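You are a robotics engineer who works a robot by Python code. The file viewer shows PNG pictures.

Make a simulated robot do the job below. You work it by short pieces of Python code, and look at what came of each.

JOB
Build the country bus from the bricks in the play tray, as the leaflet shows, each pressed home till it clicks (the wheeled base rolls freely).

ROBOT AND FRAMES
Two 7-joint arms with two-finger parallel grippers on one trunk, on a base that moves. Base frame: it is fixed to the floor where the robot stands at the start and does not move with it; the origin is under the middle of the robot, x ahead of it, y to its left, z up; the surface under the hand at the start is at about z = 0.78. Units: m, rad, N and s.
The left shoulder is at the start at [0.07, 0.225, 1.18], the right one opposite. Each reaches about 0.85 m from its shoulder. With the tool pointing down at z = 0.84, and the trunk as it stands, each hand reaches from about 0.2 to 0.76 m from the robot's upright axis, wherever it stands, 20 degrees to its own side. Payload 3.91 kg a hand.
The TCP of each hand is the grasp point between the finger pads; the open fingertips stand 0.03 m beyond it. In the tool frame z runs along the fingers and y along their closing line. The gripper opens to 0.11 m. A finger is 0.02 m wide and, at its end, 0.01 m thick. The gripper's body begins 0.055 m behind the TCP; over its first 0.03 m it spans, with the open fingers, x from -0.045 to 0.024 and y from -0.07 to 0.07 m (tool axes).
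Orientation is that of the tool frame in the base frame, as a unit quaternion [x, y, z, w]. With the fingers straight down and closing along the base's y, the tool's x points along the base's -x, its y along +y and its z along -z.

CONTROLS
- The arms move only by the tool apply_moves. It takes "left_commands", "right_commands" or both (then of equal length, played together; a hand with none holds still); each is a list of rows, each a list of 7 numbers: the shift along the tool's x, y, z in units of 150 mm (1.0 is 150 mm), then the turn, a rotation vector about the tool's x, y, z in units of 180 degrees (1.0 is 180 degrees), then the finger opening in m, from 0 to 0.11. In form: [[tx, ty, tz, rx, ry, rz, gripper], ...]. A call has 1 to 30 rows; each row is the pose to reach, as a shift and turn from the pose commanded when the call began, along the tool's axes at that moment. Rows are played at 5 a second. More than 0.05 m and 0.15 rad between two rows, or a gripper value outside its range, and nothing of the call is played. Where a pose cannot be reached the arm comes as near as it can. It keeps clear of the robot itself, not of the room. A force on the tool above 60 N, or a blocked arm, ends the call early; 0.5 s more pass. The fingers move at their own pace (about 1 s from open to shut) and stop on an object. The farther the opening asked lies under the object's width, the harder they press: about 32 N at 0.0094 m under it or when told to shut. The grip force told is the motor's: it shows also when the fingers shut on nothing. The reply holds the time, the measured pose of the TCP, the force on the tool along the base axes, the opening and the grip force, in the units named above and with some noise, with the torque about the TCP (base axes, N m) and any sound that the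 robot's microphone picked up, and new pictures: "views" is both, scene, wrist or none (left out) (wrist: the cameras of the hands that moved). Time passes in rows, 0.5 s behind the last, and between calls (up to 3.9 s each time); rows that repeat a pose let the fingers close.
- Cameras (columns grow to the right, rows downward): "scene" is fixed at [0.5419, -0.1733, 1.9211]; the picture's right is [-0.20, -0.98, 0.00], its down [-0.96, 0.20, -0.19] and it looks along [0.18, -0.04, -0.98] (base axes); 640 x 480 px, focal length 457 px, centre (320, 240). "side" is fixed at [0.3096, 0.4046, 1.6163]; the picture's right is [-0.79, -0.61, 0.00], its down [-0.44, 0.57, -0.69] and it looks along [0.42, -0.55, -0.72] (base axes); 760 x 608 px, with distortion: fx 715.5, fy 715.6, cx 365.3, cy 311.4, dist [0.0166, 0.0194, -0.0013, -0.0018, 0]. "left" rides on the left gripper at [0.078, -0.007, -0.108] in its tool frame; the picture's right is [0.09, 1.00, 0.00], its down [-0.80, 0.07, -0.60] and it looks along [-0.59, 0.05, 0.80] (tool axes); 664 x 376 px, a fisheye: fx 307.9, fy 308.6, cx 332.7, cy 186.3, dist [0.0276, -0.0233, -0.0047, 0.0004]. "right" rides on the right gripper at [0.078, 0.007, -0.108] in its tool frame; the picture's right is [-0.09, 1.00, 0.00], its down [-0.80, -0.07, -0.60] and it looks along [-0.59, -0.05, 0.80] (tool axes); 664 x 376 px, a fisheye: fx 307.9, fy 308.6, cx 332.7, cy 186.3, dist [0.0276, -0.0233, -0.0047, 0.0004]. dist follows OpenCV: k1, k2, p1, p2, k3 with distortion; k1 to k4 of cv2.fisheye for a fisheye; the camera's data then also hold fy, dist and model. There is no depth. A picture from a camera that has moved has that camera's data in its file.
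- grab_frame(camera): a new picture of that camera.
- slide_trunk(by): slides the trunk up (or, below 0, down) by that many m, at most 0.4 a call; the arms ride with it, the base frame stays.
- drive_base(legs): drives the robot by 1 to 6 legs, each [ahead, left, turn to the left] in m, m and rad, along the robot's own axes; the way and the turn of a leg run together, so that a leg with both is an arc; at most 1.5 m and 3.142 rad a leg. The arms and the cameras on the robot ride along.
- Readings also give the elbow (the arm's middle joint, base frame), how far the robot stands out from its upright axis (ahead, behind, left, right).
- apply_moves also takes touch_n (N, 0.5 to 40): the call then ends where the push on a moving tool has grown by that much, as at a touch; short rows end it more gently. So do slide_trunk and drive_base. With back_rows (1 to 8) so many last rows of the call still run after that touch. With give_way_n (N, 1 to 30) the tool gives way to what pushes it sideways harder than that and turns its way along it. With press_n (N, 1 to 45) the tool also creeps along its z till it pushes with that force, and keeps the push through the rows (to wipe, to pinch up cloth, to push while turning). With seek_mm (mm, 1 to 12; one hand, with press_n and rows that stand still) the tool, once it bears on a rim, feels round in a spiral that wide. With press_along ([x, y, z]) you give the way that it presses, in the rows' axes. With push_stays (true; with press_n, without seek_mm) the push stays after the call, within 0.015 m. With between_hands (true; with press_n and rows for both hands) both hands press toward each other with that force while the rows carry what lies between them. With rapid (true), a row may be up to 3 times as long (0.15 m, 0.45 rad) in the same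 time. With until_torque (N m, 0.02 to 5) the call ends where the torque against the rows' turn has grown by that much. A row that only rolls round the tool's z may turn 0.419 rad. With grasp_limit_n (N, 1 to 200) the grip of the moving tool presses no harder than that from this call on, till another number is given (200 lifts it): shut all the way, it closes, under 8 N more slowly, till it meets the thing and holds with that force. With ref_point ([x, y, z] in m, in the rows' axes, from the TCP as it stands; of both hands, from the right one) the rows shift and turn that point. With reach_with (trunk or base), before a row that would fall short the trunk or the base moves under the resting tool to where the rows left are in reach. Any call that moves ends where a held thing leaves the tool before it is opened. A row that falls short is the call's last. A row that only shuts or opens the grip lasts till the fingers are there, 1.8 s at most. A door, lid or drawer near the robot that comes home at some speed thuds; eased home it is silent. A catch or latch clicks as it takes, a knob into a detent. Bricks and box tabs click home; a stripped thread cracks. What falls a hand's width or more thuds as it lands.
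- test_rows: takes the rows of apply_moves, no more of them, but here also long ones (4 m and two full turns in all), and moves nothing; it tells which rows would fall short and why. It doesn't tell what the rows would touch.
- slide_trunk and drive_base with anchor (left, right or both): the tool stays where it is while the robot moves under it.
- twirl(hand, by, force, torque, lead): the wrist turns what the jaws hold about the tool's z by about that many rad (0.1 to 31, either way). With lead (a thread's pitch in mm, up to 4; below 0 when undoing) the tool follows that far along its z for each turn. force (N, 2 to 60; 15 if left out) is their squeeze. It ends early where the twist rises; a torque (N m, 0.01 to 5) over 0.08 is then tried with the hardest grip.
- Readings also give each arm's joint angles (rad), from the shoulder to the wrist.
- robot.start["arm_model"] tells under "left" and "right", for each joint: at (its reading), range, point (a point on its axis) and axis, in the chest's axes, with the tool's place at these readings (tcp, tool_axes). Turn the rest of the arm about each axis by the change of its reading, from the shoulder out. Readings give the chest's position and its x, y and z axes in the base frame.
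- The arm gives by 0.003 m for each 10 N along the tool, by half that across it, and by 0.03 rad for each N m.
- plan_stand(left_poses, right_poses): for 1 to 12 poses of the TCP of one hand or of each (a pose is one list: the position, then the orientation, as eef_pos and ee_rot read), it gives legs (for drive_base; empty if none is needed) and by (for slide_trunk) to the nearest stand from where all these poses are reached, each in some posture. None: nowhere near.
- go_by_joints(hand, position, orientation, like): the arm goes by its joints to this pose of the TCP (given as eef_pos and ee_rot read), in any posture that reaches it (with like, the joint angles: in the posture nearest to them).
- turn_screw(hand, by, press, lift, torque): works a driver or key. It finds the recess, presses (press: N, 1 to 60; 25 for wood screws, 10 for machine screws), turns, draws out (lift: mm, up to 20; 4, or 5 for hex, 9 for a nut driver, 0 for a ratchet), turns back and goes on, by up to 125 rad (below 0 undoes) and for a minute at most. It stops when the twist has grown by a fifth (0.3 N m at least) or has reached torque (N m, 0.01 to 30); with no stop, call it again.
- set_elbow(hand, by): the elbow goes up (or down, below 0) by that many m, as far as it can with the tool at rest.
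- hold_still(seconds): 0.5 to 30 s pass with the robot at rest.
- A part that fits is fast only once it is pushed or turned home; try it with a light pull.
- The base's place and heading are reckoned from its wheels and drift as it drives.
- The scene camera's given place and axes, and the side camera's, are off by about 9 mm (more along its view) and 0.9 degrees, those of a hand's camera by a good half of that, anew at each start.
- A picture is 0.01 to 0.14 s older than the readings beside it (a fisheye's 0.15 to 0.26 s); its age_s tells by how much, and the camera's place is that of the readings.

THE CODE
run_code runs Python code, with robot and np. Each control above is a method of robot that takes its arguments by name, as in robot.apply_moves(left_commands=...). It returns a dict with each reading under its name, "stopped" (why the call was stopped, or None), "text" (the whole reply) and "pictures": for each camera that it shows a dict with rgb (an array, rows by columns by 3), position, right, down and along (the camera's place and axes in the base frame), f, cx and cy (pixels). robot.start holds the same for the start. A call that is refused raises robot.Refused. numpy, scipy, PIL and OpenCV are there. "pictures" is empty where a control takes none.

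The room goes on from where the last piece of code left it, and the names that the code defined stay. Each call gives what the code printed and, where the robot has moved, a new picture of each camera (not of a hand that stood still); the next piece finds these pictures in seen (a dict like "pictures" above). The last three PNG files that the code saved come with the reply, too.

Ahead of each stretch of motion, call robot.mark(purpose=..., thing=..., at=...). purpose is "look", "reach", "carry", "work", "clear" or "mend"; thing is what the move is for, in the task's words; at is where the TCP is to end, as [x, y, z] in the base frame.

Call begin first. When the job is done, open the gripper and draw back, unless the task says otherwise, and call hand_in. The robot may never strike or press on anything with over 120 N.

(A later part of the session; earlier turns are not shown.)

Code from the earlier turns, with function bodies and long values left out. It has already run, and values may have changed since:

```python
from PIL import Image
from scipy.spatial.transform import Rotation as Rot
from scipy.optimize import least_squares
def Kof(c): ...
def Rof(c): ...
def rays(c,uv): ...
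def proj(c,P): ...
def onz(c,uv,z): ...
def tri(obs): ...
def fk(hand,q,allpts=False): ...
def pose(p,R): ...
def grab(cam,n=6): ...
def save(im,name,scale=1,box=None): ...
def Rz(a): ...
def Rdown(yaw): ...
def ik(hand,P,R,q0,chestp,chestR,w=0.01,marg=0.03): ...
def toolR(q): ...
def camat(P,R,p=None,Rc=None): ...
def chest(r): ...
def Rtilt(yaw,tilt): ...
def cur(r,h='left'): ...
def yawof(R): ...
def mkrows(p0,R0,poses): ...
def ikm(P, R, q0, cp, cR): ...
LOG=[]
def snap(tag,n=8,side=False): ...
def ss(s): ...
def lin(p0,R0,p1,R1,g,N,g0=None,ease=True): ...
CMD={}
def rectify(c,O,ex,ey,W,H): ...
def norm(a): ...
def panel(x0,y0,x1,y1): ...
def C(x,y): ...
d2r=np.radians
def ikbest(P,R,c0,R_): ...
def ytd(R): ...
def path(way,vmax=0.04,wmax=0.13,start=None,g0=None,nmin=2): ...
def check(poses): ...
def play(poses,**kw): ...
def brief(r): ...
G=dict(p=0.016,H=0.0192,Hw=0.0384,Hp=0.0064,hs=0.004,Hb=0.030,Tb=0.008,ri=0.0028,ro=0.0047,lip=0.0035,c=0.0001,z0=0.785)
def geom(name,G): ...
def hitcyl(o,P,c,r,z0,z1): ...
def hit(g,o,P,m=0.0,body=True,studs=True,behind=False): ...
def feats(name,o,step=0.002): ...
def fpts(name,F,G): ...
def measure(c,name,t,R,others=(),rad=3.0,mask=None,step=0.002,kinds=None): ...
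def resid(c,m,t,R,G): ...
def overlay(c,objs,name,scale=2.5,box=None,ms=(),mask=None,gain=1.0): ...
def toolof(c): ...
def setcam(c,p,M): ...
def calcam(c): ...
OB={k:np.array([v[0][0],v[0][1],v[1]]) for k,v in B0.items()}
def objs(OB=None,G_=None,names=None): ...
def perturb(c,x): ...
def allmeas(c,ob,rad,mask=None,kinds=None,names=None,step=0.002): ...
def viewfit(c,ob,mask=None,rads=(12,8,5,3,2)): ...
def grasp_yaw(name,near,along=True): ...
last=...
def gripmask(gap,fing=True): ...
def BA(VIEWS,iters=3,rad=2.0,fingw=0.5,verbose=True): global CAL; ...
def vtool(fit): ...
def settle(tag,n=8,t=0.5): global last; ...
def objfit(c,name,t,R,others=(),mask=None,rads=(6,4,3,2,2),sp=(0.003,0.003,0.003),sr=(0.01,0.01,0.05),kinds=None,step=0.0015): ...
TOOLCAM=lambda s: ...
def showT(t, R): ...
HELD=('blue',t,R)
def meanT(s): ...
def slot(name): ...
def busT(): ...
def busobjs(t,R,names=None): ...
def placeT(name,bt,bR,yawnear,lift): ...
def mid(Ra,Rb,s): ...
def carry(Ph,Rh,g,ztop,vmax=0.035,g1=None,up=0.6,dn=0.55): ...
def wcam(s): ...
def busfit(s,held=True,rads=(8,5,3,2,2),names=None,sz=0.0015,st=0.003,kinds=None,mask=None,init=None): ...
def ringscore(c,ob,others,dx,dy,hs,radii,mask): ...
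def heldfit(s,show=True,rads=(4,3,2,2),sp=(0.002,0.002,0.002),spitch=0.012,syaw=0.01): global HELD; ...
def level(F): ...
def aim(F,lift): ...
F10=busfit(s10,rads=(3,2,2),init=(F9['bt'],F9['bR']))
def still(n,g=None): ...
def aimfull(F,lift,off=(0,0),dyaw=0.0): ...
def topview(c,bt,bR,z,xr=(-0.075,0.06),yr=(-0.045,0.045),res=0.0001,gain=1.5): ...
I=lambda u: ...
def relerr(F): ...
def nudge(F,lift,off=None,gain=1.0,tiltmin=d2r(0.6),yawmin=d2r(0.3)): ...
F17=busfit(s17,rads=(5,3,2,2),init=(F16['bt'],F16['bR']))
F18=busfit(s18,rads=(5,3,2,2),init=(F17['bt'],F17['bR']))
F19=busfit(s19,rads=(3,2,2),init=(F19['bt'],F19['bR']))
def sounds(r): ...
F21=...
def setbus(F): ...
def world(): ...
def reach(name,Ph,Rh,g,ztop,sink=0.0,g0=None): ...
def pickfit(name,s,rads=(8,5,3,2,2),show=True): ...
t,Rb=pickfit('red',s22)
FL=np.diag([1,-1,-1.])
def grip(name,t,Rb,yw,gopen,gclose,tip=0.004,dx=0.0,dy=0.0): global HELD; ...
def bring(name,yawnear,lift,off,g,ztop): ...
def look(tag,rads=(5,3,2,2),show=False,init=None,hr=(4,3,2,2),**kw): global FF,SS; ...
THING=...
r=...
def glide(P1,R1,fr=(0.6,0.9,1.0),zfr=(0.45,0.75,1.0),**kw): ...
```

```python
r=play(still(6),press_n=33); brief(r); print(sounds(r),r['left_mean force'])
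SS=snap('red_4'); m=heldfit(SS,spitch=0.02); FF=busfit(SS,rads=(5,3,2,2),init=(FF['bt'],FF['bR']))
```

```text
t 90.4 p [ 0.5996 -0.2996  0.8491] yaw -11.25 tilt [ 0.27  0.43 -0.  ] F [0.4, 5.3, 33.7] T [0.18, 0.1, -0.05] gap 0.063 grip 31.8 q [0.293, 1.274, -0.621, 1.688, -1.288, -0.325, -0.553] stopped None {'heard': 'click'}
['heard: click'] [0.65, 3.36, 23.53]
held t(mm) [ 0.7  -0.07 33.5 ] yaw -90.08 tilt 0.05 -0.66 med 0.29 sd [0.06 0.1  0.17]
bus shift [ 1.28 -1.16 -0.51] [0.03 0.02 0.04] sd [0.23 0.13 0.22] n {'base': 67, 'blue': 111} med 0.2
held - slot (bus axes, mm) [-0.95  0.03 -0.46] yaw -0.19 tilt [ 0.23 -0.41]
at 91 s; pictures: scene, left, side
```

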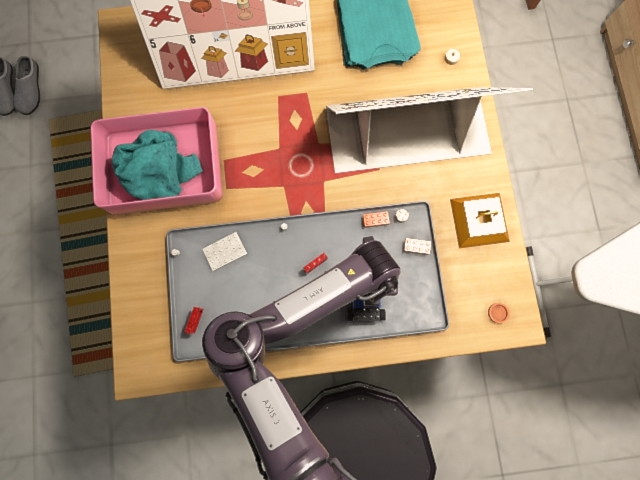

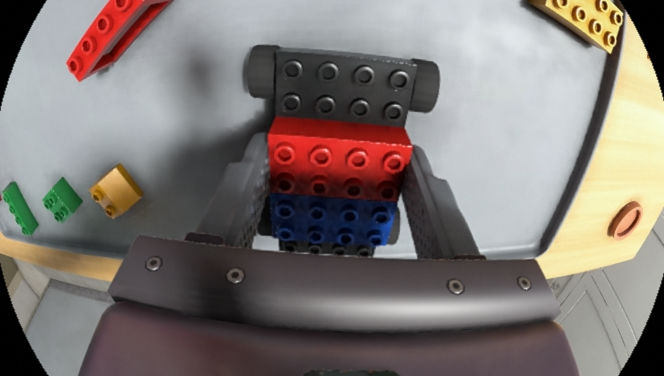

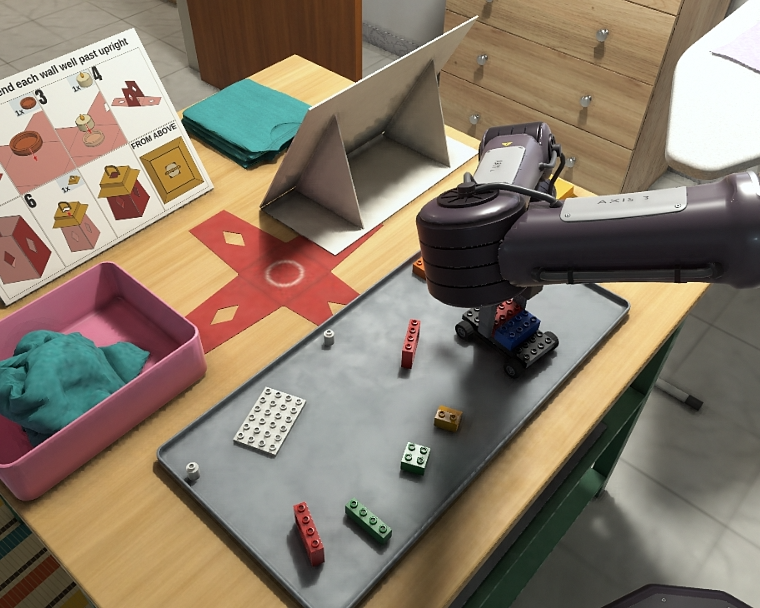

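```python
Fred=FF; Sred=SS; HELDred=HELD
byt={s['tag']:s for s in LOG}
def calib_sets():
    return [(byt['red_4'],Fred,['base','blue','red'],False),(byt['blue_top2'],F21,['base','blue'],True)]
# joint fit of shape numbers on pictures where all parts are seated
keys=['p','H','hs','c','ri']
def jointfit(keys,extra=False):
    data=[]
    for s,F,names,fing in calib_sets():
        c=F['c']; ob=busobjs(F['bt'],F['bR'],names)
        if 'red' in names: ob[-1]=('red',F['P']+F['R']@HELDred[1],ob[-1][2])
        ms=allmeas(c,ob,2.0,gripmask(s['gap'],fing),step=0.0015)
        if not fing:
            ms=[m for m in ms if m['name']=='red']+allmeas(c,ob,2.0,gripmask(s['gap']),names=['base','blue'],step=0.0015)
        data.append((c,F['bt'],F['bR'],ms))
    def f(x,show=False):
        G2=dict(G); 
        for i,k in enumerate(keys): G2[k]=G[k]+x[i]
        out=[]; e=x[len(keys):len(keys)+3]
        for j,(c,bt,bR,ms) in enumerate(data):
            y=x[len(keys)+3+6*j:][:6]; t=bt+bR@y[:3]; R=bR@Rot.from_rotvec(y[3:]).as_matrix(); out.append(y[3:5]/0.003)
            for m in ms:
                st_,sR=slot(m['name']); st_=st_*[G2['p']/G['p'],G2['p']/G['p'],1]+([0,0,e[0]] if m['name']!='base' else 0)
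                r_=resid(c,m,t+R@st_,R@sR,G2)
                if m['name']=='base': r_=np.where(m['F'][:,0]==3,resid(c,m,t+R@np.r_[e[1:],0],R,G2),r_)
                out.append(np.sign(r_)*0.5*np.sqrt(np.log1p((r_/0.5)**2))*m['w']/0.6)
        out.append(e/(0.001 if extra else 1e-6)); out.append(x[:len(keys)]/0.001)
        return np.concatenate(out)
    so=least_squares(f,np.zeros(len(keys)+3+6*len(data)),x_scale=0.001); sdv=np.sqrt(np.diag(np.linalg.inv(so.jac.T@so.jac)))
    print({k:(float(round((G[k]+so.x[i])*1000,2)),float(round(sdv[i]*1000,2))) for i,k in enumerate(keys)},'extra',(so.x[len(keys):][:3]*1000).round(2),(sdv[len(keys):][:3]*1000).round(2),'cost',so.cost)
jointfit(['H','hs','c','ri']); jointfit(['H','hs','c','ri'],True)
for kinds in [None,(0,),(0,1),(3,)]:
    c=TOOLCAM(Sred); t,R,m,e,sdv=objfit(c,'red',HELDred[1],HELDred[2],mask=gripmask(0.063,False),rads=(2,2),sr=(0.01,0.003,0.01),kinds=kinds); print(kinds,showT(t,R),(sdv[:3]*1000).round(2))
for names in [['blue'],['base']]:
    for kinds in [None,(0,)]: print(names,kinds); busfit(Sred,rads=(2,2),names=names,kinds=kinds,init=(Fred['bt'],Fred['bR']))
overlay(Fred['c'],Fred['ob'],'a.png',7,(235,30,445,260),ms=Fred['ms'],gain=1.4)
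```

```text
{'H': (18.83, 0.16), 'hs': (4.05, 0.15), 'c': (0.35, 0.05), 'ri': (2.89, 0.05)} extra [ 0.  0. -0.] [0. 0. 0.] cost 28.128904689913433
{'H': (18.76, 0.18), 'hs': (4.15, 0.17), 'c': (0.29, 0.09), 'ri': (2.9, 0.05)} extra [ 0.23  0.14 -0.12] [0.32 0.21 0.1 ] cost 26.822676757973365
None t(mm) [ 0.7  -0.08 33.48] yaw -90.10 tilt 0.10 -0.71 [0.06 0.09 0.17]
(0,) t(mm) [ 0.77 -0.09 33.4 ] yaw -90.15 tilt 0.09 -0.37 [0.06 0.11 0.18]
(0, 1) t(mm) [ 0.74 -0.08 33.42] yaw -90.11 tilt 0.10 -0.58 [0.06 0.1  0.18]
(3,) t(mm) [ 0.94 -0.02 33.58] yaw -90.11 tilt 0.05 -0.76 [0.18 0.62 0.8 ]
['blue'] None
bus shift [0.09 0.06 0.09] [0.01 0.03 0.08] sd [0.35 0.17 0.28] n {'blue': 109} med 0.15
held - slot (bus axes, mm) [-1.05 -0.04 -0.54] yaw -0.27 tilt [ 0.22 -0.37]
['blue'] (0,)
bus shift [-0.56  0.11  0.15] [-0.01 -0.01  0.16] sd [0.44 0.2  0.3 ] n {'blue': 46} med 0.09
held - slot (bus axes, mm) [-0.38 -0.12 -0.61] yaw -0.35 tilt [ 0.24 -0.41]
['base'] None
bus shift [-0.14 -0.14 -0.75] [ 0.01 -0.04  0.08] sd [0.28 0.28 0.48] n {'base': 71} med 0.26
held - slot (bus axes, mm) [-0.78  0.16  0.29] yaw -0.27 tilt [ 0.23 -0.44]
['base'] (0,)
bus shift [0. 0. 0.] [0. 0. 0.] sd [10.  10.   1.5] n {} med 0.0
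held - slot (bus axes, mm) [-0.95  0.03 -0.46] yaw -0.19 tilt [ 0.23 -0.41]
at 91 s; pictures: a.png
```

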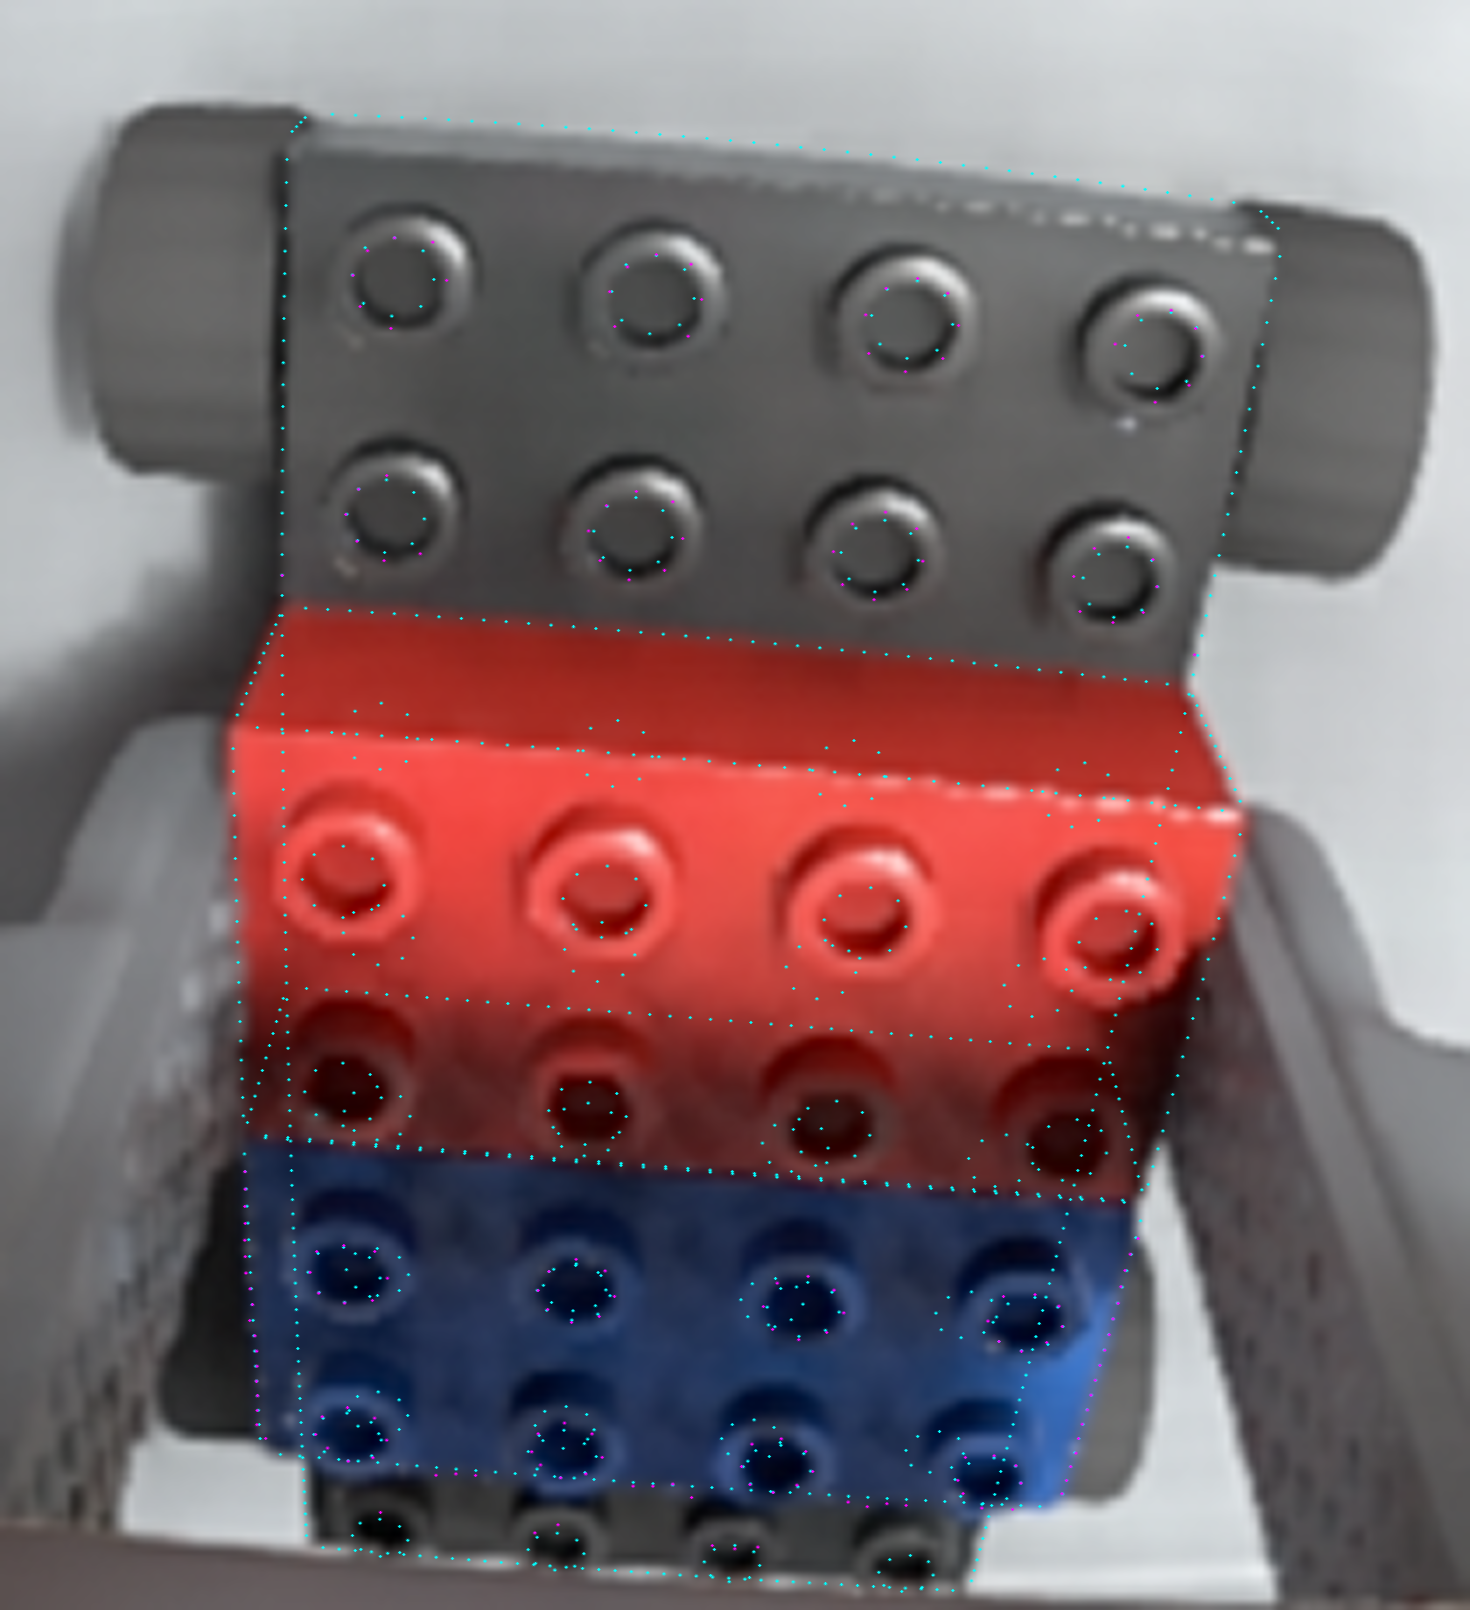

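```python
G.update(H=0.01885,hs=0.00408,ri=0.0029,c=0.00035,Hw=0.0380,Hp=0.0059)
def slot(name):
    p=G['p']; Hb=G['Hb']; H,Hw,Hp=0.0191,0.0382,0.0064
    T={'base':(0,0,0,0),'blue':(-p,0,Hb,90),'red':(p,0,Hb,90),'yellow':(-3*p,0,Hb,90),'slope':(3*p,0,Hb,0),'w1':(3.5*p,-1.5*p,Hb,0),'w2':(3.5*p,1.5*p,Hb,0),
       'g14':(-1.5*p,0,Hb+H,90),'win1':(-3.5*p,0,Hb+H,90),'win2':(1.5*p,0,Hb+H,90),'plate':(-p,0,Hb+H+Hw,0),'g22':(0,0,Hb+H+Hw+Hp,0),'tan':(-3*p,0,Hb+H+Hw+Hp,0)}[name]
    return np.array(T[:3]),Rz(d2r(T[3]))
for tag in ['red_4','red_3']:
    print(tag); heldfit(byt[tag],spitch=0.02); busfit(byt[tag],rads=(3,2,2),init=(Fred['bt'],Fred['bR']))
BUILT=['base']; HELD=('blue',np.array([0.0001,0,0.0312]),FL@Rz(np.pi/2))
for tag,F_ in [('blue_press2',F19),('blue_dn2',F18),('blue_dn',F17),('blue_rest',F10)]:
    print(tag); heldfit(byt[tag],spitch=0.03,rads=(5,4,3,2,2)); busfit(byt[tag],rads=(3,2,2),init=(F_['bt'],F_['bR']))
BUILT=['base','blue','red']; HELD=HELDred
```

```text
red_4
held t(mm) [ 0.6  -0.06 33.72] yaw -90.09 tilt 0.06 -0.75 med 0.19 sd [0.06 0.09 0.16]
bus shift [-0.73 -0.02 -0.38] [ 0.03  0.06 -0.08] sd [0.21 0.13 0.2 ] n {'base': 75, 'blue': 113} med 0.12
held - slot (bus axes, mm) [-0.35  0.08 -0.28] yaw -0.12 tilt [ 0.22 -0.43]
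red_3
held t(mm) [ 0.65 -0.03 34.  ] yaw -90.01 tilt 0.07 -0.28 med 0.2 sd [0.06 0.09 0.16]
bus shift [-1.9   1.12  0.18] [-0.02 -0.1  -0.13] sd [0.2  0.12 0.2 ] n {'base': 109, 'blue': 109} med 0.16
held - slot (bus axes, mm) [-0.43  0.08  2.99] yaw -0.08 tilt [ 0.07 -0.57]
blue_press2
held t(mm) [-0.   -0.01 31.37] yaw 90.06 tilt -0.07 1.97 med 0.16 sd [0.05 0.09 0.16]
bus shift [-0.46 -0.07 -0.35] [-0.03 -0.11  0.  ] sd [0.13 0.11 0.18] n {'base': 186} med 0.12
held - slot (bus axes, mm) [-0.1   0.08  0.76] yaw 0.11 tilt [ 0.47 -0.  ]
blue_dn2
held t(mm) [ 0.04 -0.01 31.35] yaw 90.05 tilt -0.07 1.91 med 0.17 sd [0.05 0.09 0.16]
bus shift [-0.46 -0.04 -0.33] [-0.01 -0.14 -0.  ] sd [0.13 0.11 0.19] n {'base': 194} med 0.12
held - slot (bus axes, mm) [-0.06  0.16  3.96] yaw 0.1 tilt [0.36 0.38]
blue_dn
held t(mm) [ 0.03 -0.01 31.37] yaw 90.05 tilt -0.07 1.91 med 0.18 sd [0.05 0.09 0.16]
bus shift [-0.43 -0.05 -0.33] [-0.   -0.12  0.04] sd [0.13 0.11 0.2 ] n {'base': 190} med 0.12
held - slot (bus axes, mm) [ 0.56 -0.91  4.6 ] yaw 0.34 tilt [0.46 0.26]
blue_rest
held t(mm) [ 0.06  0.   34.  ] yaw 90.11 tilt -0.10 1.11 med 0.19 sd [0.06 0.1  0.17]
bus shift [-0.49 -0.04 -0.4 ] [ 0.05 -0.14  0.02] sd [0.14 0.11 0.19] n {'base': 190} med 0.12
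held - slot (bus axes, mm) [0.78 0.49 4.39] yaw -0.14 tilt [0.28 0.67]
at 91 s; pictures: none, as the robot has not moved
```

```python
OFF=(-0.00015,0.00008)
def leave(Ph,Rh,gopen,g,ztop,zclear=None):
    """take the load off, open to gopen, rise straight till clear, then over to the next hover pose"""
    P,R=cur(last); Fz=max(0.0,last['left_ft_force'][2]); k=Fz/44
    pc=P+np.array([-0.003,0.003,-0.0155])*k; Rc=R@Rot.from_rotvec([0,-d2r(0.75)*k,0]).as_matrix(); CMD['left']=(pc,Rc); g0=CMD['g']
    p1=np.r_[pc[:2],P[2]-0.0012] if Fz>4 else pc
    ps=[(p1,Rc,g0),(p1,Rc,gopen)] if gopen!=g0 else []
    s0=ps[-1][0] if ps else pc
    zc=zclear or P[2]+0.024; d=Ph-pc; a=np.r_[pc[:2],zc]; zt=max(ztop,zc+0.008); m=pc+d*0.3; m[2]=zt; m2=pc+d*0.72; m2[2]=max(ztop,(ztop+zt)/2); b=pc+d*0.97; b[2]=Ph[2]+(m2[2]-Ph[2])*0.45
    ps+=path([(a,Rdown(yawof(Rc)),gopen),(m,mid(Rc,Rh,0.3),(gopen+g)/2 if g<gopen else g),(m2,mid(Rc,Rh,0.78),g),(b,mid(Rc,Rh,0.99),g),(Ph+[0,0,0.001],Rh,g)],vmax=0.036,start=(s0,Rc),g0=gopen)+[(Ph,Rh,g)]
    return ps
def go(ps):
    tx=check(ps)
    if 'every row' not in tx: print(tx); raise RuntimeError('reach')
    r=play(ps); brief(r); print(sounds(r)); return r
OB['base']=np.r_[(Fred['bt']+[-0.002,0.0015,0])[:2],yawof(Fred['bR'])]
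o=OB['yellow']; yw=grasp_yaw('yellow',d2r(-11)); Ph=np.array([o[0],o[1],0.858])
robot.mark(purpose="clear",thing=THING['red'],at=[0.598,-0.298,0.875])
ps=leave(Ph,Rdown(yw),0.072,0.072,0.885); print(np.array([p[0] for p in ps]))
robot.mark(purpose="reach",thing=THING['yellow'],at=[float(o[0]),float(o[1]),0.822])
r=go(ps)
s23=settle('yellow_hover'); t,Rb=pickfit('yellow',s23)
c,P,R=wcam(s23)
a,f=topview(c,t,R@FL,0.010,xr=(-0.04,0.04),yr=(-0.075,0.0),res=0.0001,gain=1.0); Image.fromarray(a).save('b.png')
```

```text
[[ 0.5973 -0.2973  0.8479]
 [ 0.5973 -0.2973  0.8479]
 [ 0.5973 -0.2973  0.87  ]
 [ 0.6094 -0.3191  0.8827]
 [ 0.6291 -0.3548  0.885 ]
 [ 0.6467 -0.3868  0.885 ]
 [ 0.6644 -0.4189  0.8827]
 [ 0.6769 -0.4415  0.8704]
 [ 0.6795 -0.4462  0.859 ]
 [ 0.6795 -0.4462  0.858 ]]
t 93.3 p [ 0.6805 -0.4484  0.8564] yaw -19.0 tilt [ 0.13  0.09 -0.  ] F [0.7, -0.3, -0.2] T [-0.02, 0.04, 0.0] gap 0.0718 grip 0.1 q [1.07, 0.834, -1.201, 0.948, -1.356, -0.26, -0.867] stopped None {}
[]
yellow moved [-1.87 -4.29 -0.04] yaw -0.12 med 0.15 n 228
at 94 s; pictures: scene, left, side, a.png, b.png
```

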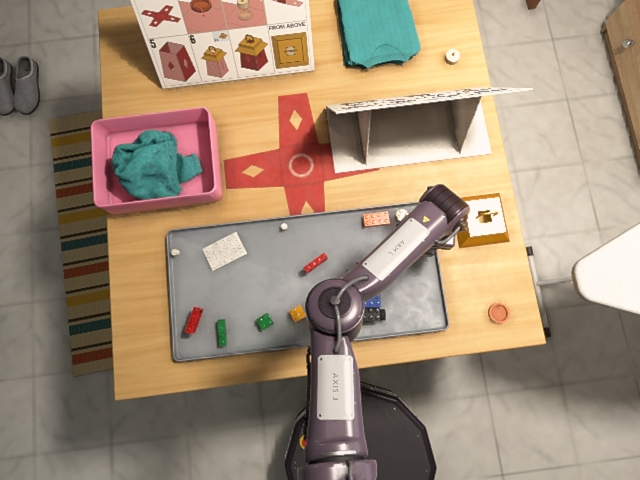

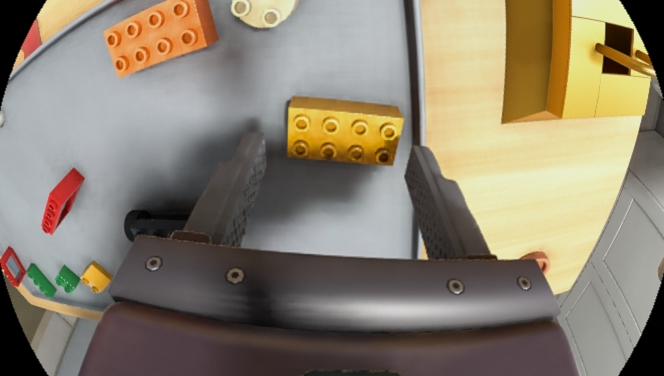

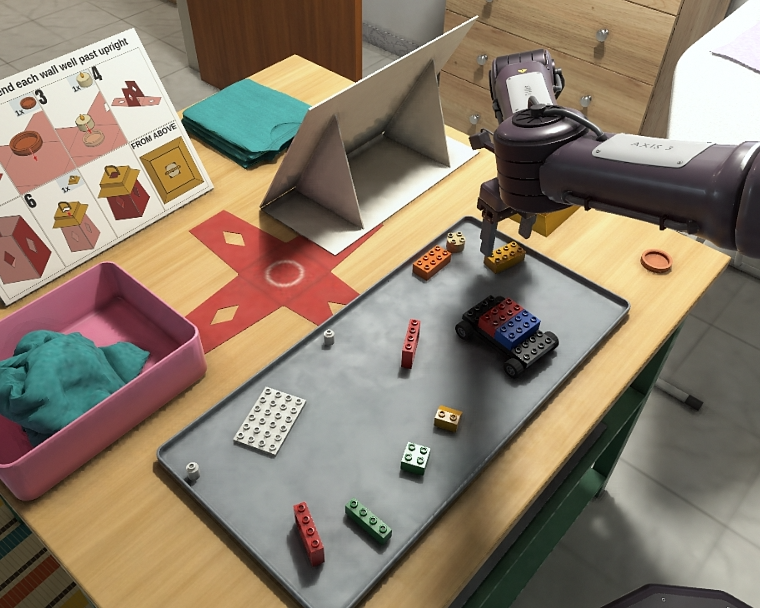

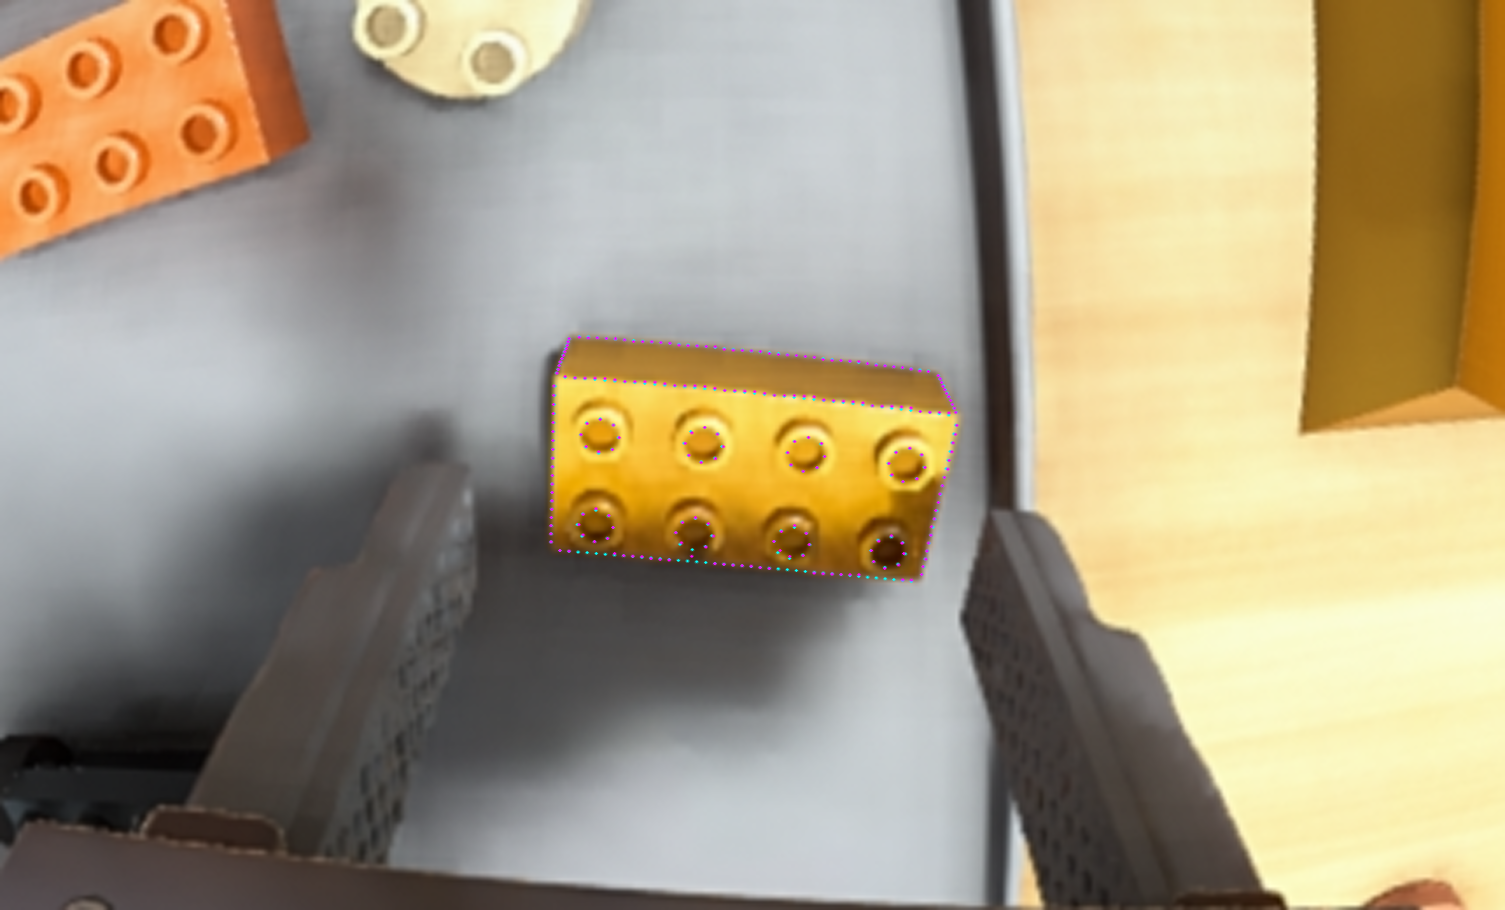

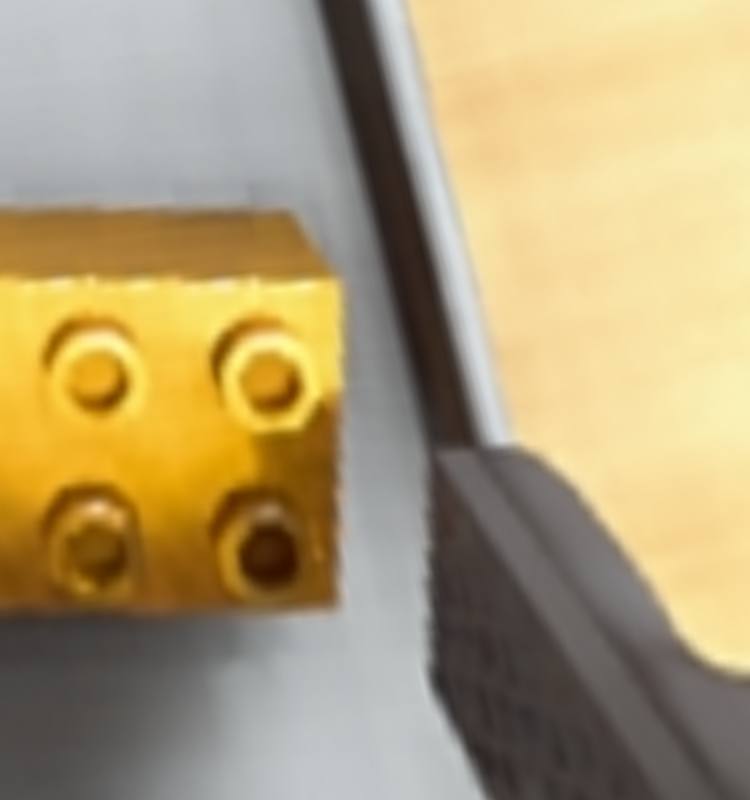

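```python
def grip2(name,t,Rb,yw,gopen,gclose,tip=0.004,dx=0.0,dy=0.0,touch=5):
    global HELD
    R=Rdown(yw); Pg=np.array([t[0],t[1],t[2]+0.030+tip])+R@[dx,dy,0]; p0,R0=CMD['left']; h=p0[2]-Pg[2]
    ps=[(np.r_[(Pg*0.8+p0*0.2)[:2],Pg[2]+h*0.8],R,gopen)]+[(Pg+[0,0,h*k],R,gopen) for k in(0.6,0.3,0.0)]
    r=play(ps,touch_n=touch); brief(r)
    if r['stopped']: return r
    r=play([(Pg,R,gclose)]); brief(r); print(sounds(r))
    HELD=(name,R.T@(t-Pg)*[1,0,1],R.T@Rb); del OB[name]; return r
r=grip2('yellow',t,Rb,grasp_yaw('yellow',d2r(-11)),0.072,0.05,tip=0.0055,dx=-0.002,dy=-0.0024)
```

```text
t 95.7 p [ 0.6762 -0.4481  0.8201] yaw -19.45 tilt [ 0.02  0.11 -0.  ] F [-0.6, 0.1, -0.4] T [-0.04, -0.01, 0.02] gap 0.0718 grip 0.1 q [1.025, 0.787, -1.223, 0.876, -1.276, -0.251, -0.916] stopped None {}
t 96.4 p [ 0.6765 -0.4479  0.82  ] yaw -19.45 tilt [ 0.13  0.09 -0.  ] F [0.1, 0.4, -0.5] T [-0.03, 0.03, 0.01] gap 0.0629 grip 32.2 q [1.025, 0.785, -1.223, 0.873, -1.276, -0.25, -0.918] stopped None {}
[]
at 96 s; pictures: scene, left, side
```

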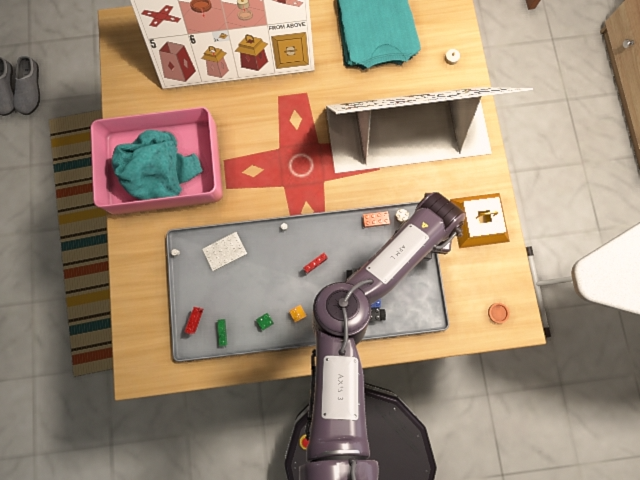

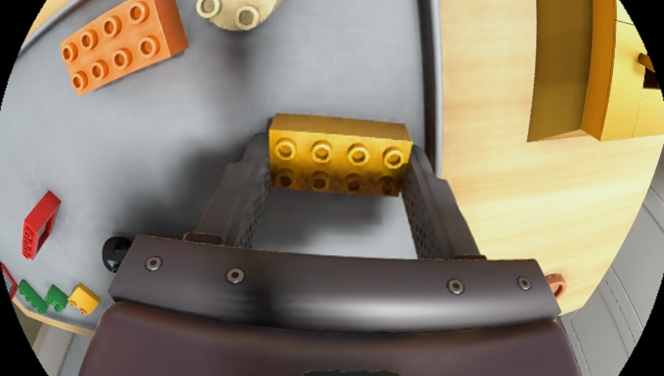

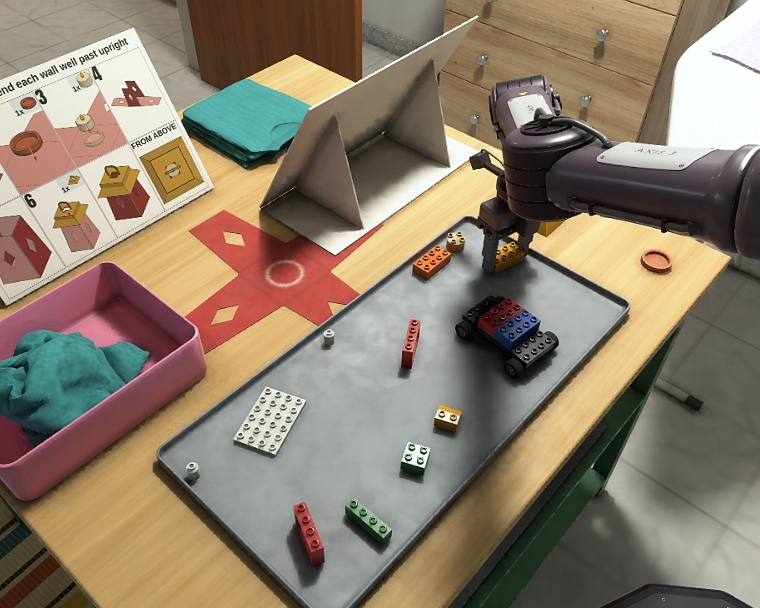

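```python
r=bring('yellow',d2r(-11),0.015,(-0.006,0),0.05,0.90)
F=look('yellow_1',rads=(7,5,3,2,2),show=True)
```

```text
t 98.8 p [ 0.5299 -0.2827  0.8661] yaw -11.59 tilt [ 0.  0. -0.] F [0.2, 0.2, 0.2] T [0.02, 0.02, 0.07] gap 0.0629 grip 31.4 q [0.881, 1.475, -1.395, 2.023, -1.126, -0.272, -0.283] stopped None {}
[]
F [0.32, -0.21, -0.03] []
held t(mm) [ 2.14  0.04 35.56] yaw -89.85 tilt -0.00 -0.13 med 0.17 sd [0.05 0.09 0.15]
bus shift [ 0.38 -1.   -1.26] [0.06 0.02 0.05] sd [0.14 0.13 0.15] n {'blue': 142, 'red': 53} med 0.11
held - slot (bus axes, mm) [-6.22  2.22 15.9 ] yaw -0.29 tilt [-0.08 -0.09]
at 99 s; pictures: scene, left, side, a.png
```

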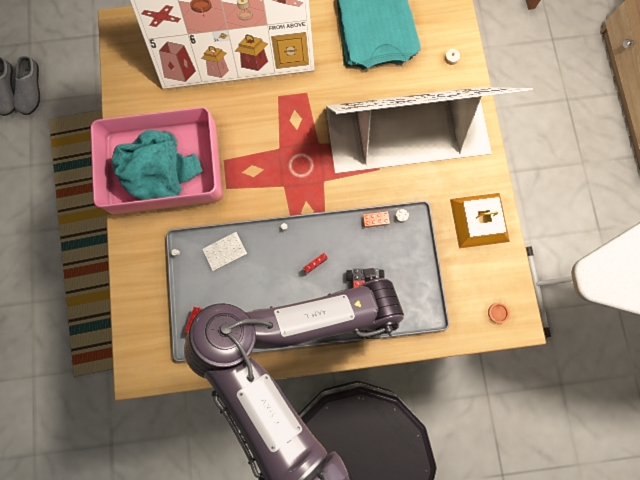

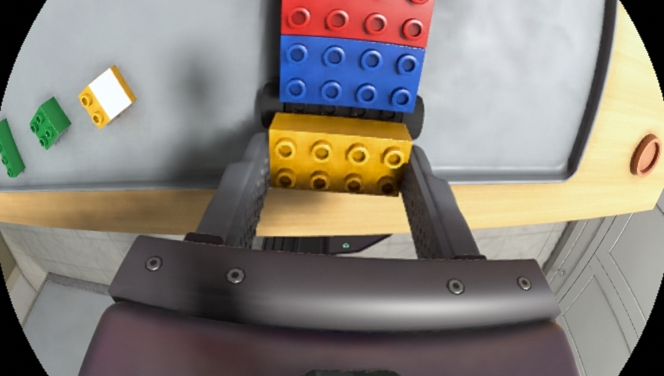

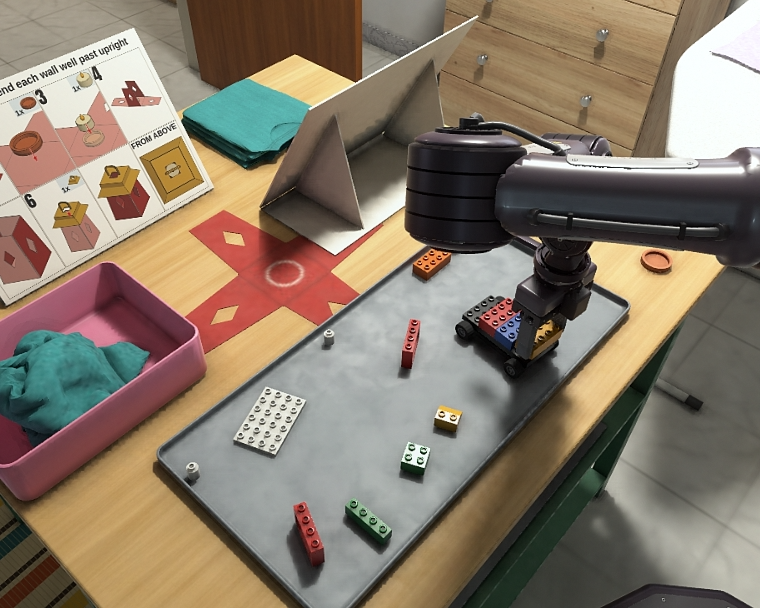

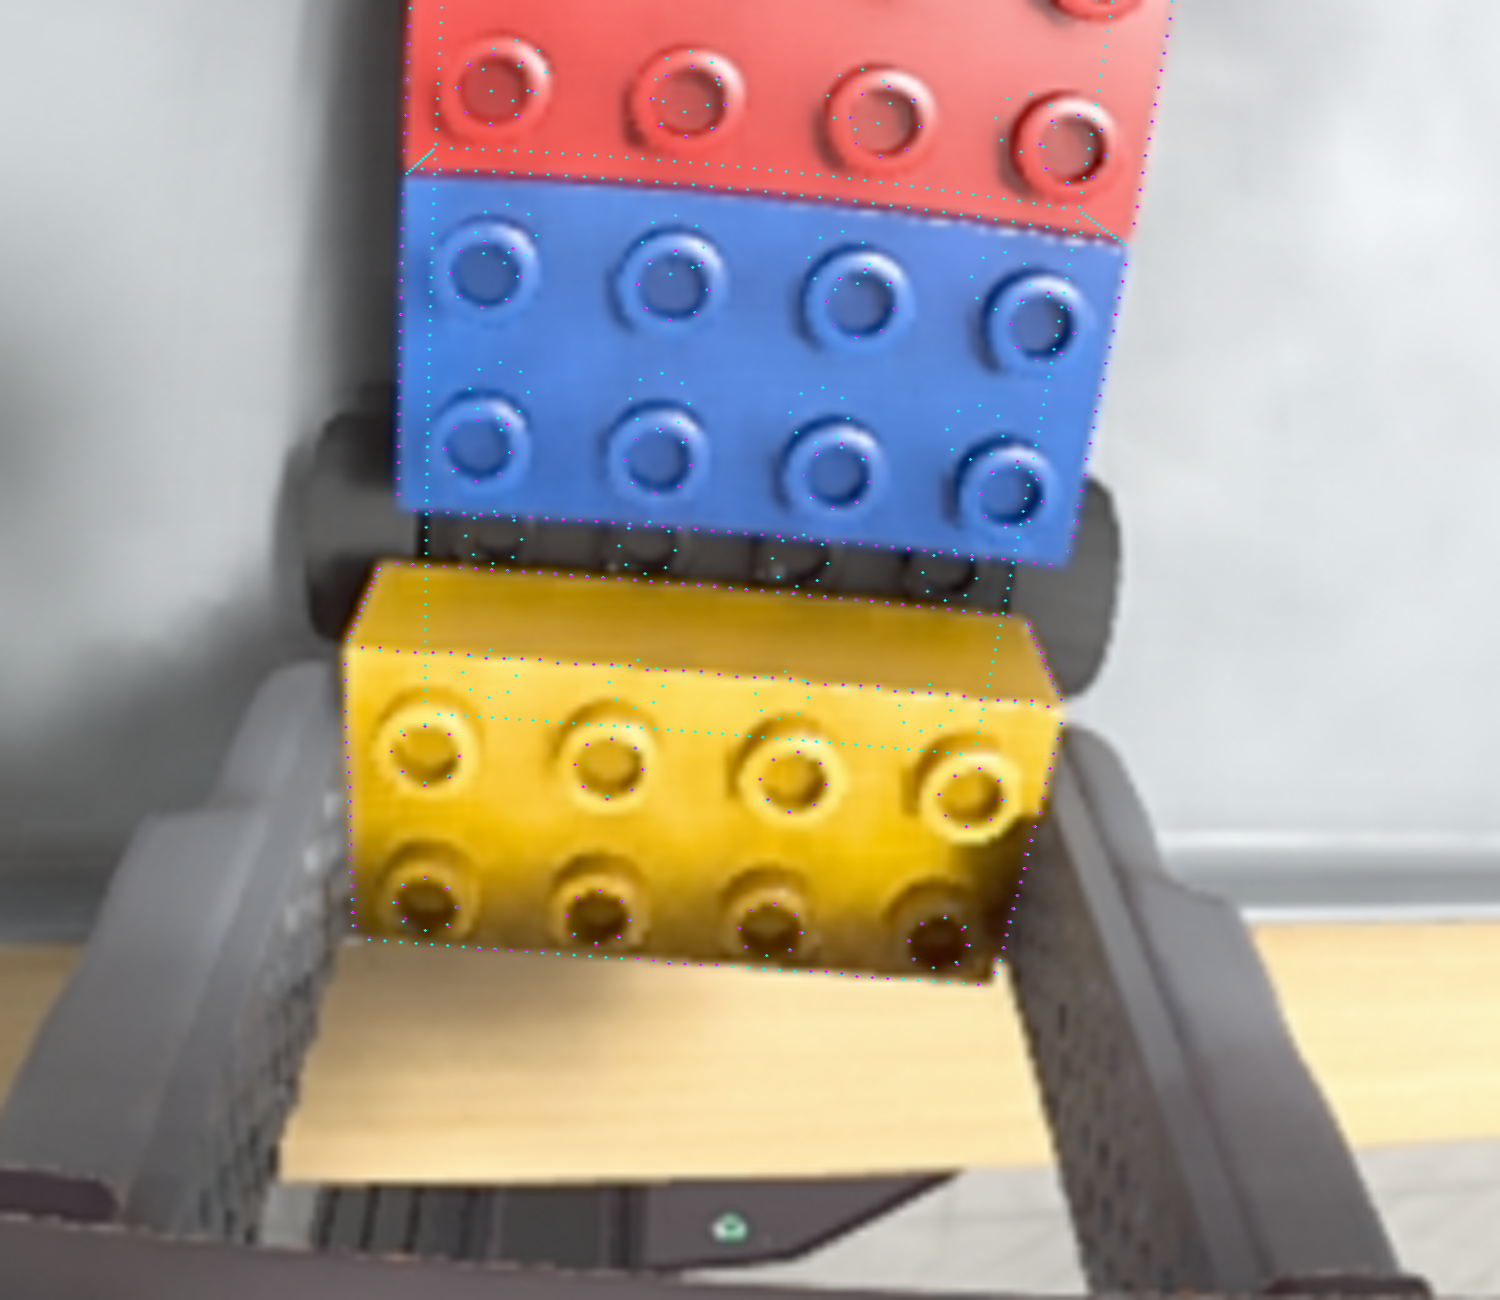

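```python
glide(*nudge(FF,0.0072,off=(-0.0003,0.0001)))
F=look('yellow_2',init=(FF['bt'],FF['bR']))
rel,e,tl=relerr(FF)
if np.abs(rel[:2]).max()<0.0012:
    robot.mark(purpose="work",thing=THING['yellow'],at=[float(x) for x in placeT('yellow',*busT(),d2r(-11),0)[0]])
    glide(*nudge(FF,0.0022,off=(0.0002,0.0001)),fr=(1,1),zfr=(0.45,1))
    F=look('yellow_3',init=(FF['bt'],FF['bR']))
```

```text
F [0.2, -0.12, 0.04] []
held t(mm) [ 1.95  0.05 35.69] yaw -89.92 tilt -0.00 -0.35 med 0.24 sd [0.06 0.15 0.17]
bus shift [-0.21  0.99  1.41] [ 0.05 -0.04 -0.08] sd [0.17 0.13 0.13] n {'blue': 102, 'red': 70} med 0.11
held - slot (bus axes, mm) [-0.44 -0.24  6.77] yaw -0.31 tilt [-0.1  -0.34]
F [0.2, 0.63, 3.51] []
held t(mm) [ 2.23  0.04 35.56] yaw -89.92 tilt -0.01 0.11 med 0.22 sd [0.06 0.17 0.18]
bus shift [ 1.12  0.42 -1.61] [ 0.05 -0.03  0.25] sd [0.17 0.13 0.12] n {'blue': 102, 'red': 71} med 0.1
held - slot (bus axes, mm) [ 0.25 -0.11  3.2 ] yaw -0.01 tilt [-0.13  0.14]
at 102 s; pictures: scene, left, side
```

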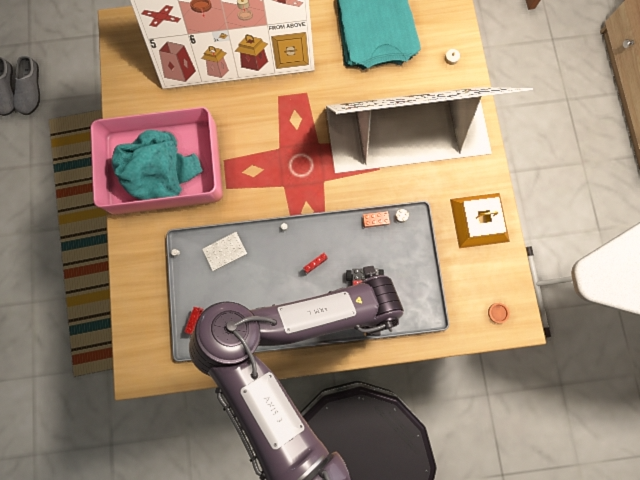

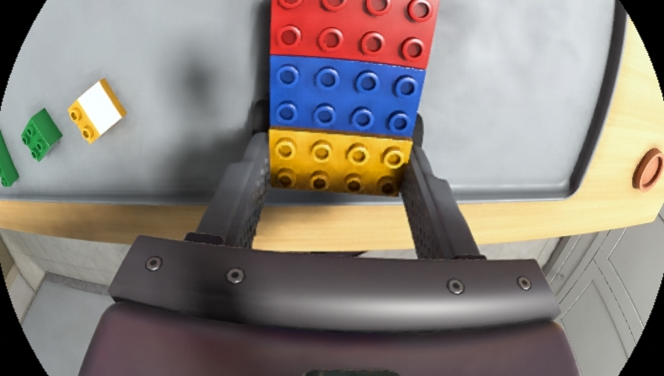

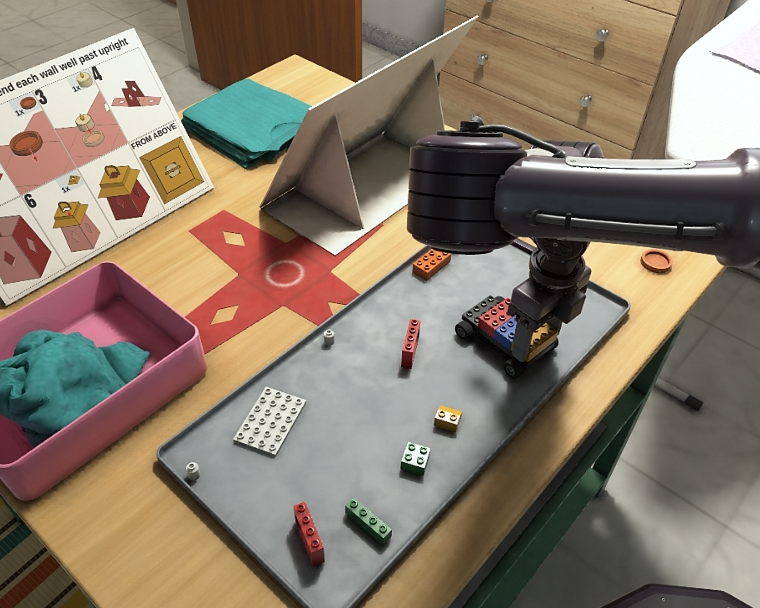

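```python
def press(n,tag,rows=6,show=False):
    global SS,FF
    r=play(still(rows),press_n=n); brief(r); print(sounds(r),r['left_mean force'])
    SS=snap(tag); m=heldfit(SS,spitch=0.02); FF=busfit(SS,rads=(5,3,2,2),init=(FF['bt'],FF['bR']))
    if show: overlay(FF['c'],FF['ob'],'a.png',5,(200,0,500,260),ms=FF['ms']+[m],gain=1.4)
    return r
r=press(33,'yellow_4')
```

```text
t 103.5 p [ 0.5374 -0.2861  0.8503] yaw -11.02 tilt [ 0.06  0.57 -0.  ] F [1.3, 5.3, 31.9] T [0.18, -0.09, 0.01] gap 0.063 grip 31.9 q [0.857, 1.431, -1.403, 1.951, -1.091, -0.288, -0.312] stopped None {'heard': 'click'}
['heard: click'] [0.65, 3.26, 23.46]
held t(mm) [ 2.55  0.06 34.7 ] yaw -89.81 tilt -0.05 2.01 med 0.25 sd [0.06 0.14 0.18]
bus shift [-2.35  0.06  3.01] [-0.   -0.22 -0.2 ] sd [0.27 0.13 0.13] n {'blue': 55, 'red': 45} med 0.27
held - slot (bus axes, mm) [ 4.19 -0.32 -1.73] yaw 0.29 tilt [-0.05  2.33]
at 104 s; pictures: scene, left, side
```

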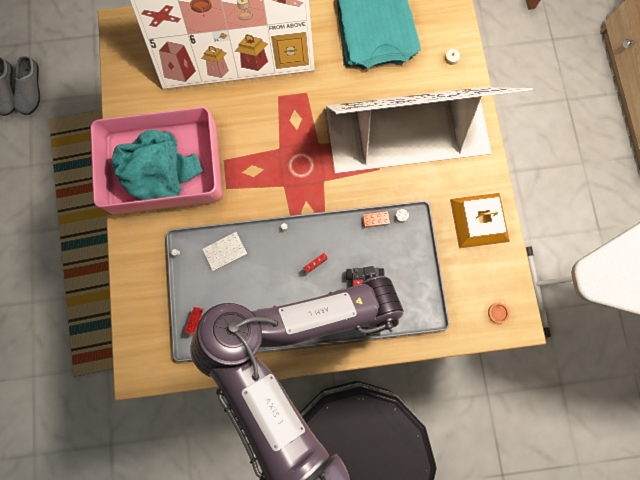

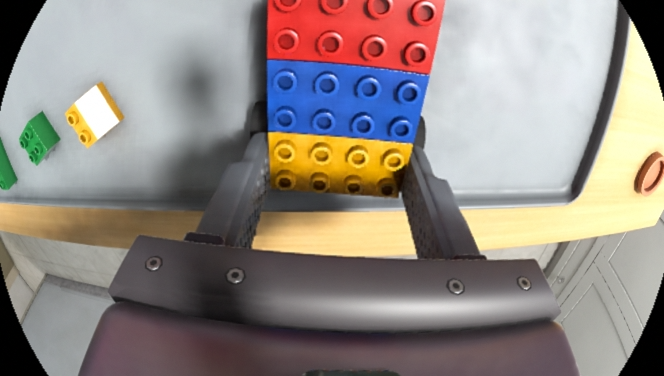

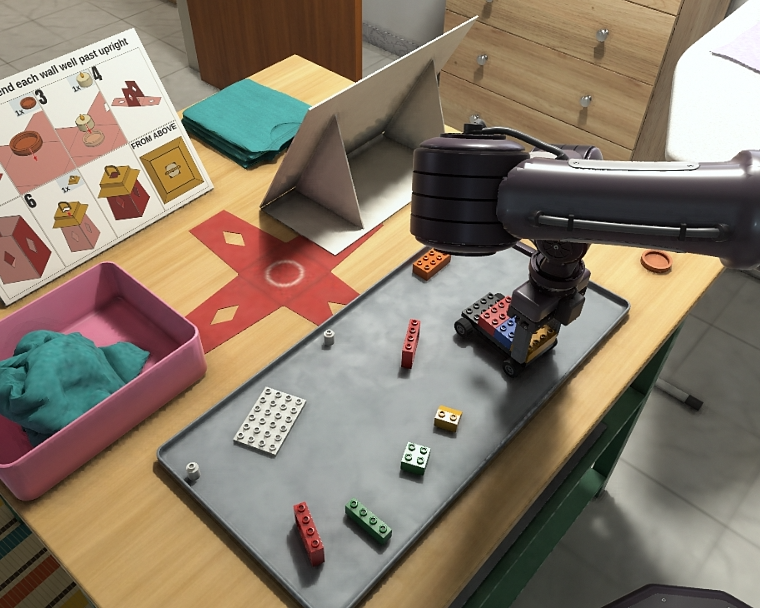

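```python
BUILT.append('yellow'); Fy=busfit(SS,held=False,rads=(8,5,3,2,2),st=0.05,sz=0.004,init=(FF['bt']*[1,1,0]+[0.002,0,G['z0']+0.002],Rz(yawof(FF['bR']))@Rot.from_euler('y',-0.04).as_matrix()),mask=gripmask(0.063,False))
print(np.degrees(Rot.from_matrix(Fy['bR']).as_euler('ZYX')),Fy['bt'])
overlay(Fy['c'],Fy['ob'],'a.png',5,(200,0,500,260),ms=Fy['ms'],gain=1.4)
save(seen['side']['rgb'].astype(float),'b.png',10,(445,280,575,390))
```

```text
bus shift [ 3.27 -0.37 -0.46] [ 0.16 -0.56  0.33] sd [0.12 0.18 0.11] n {'blue': 102, 'red': 81, 'yellow': 117} med 0.11
[-10.8263  -2.8556   0.1434] [ 0.5883 -0.2951  0.787 ]
at 104 s; pictures: a.png, b.png
```

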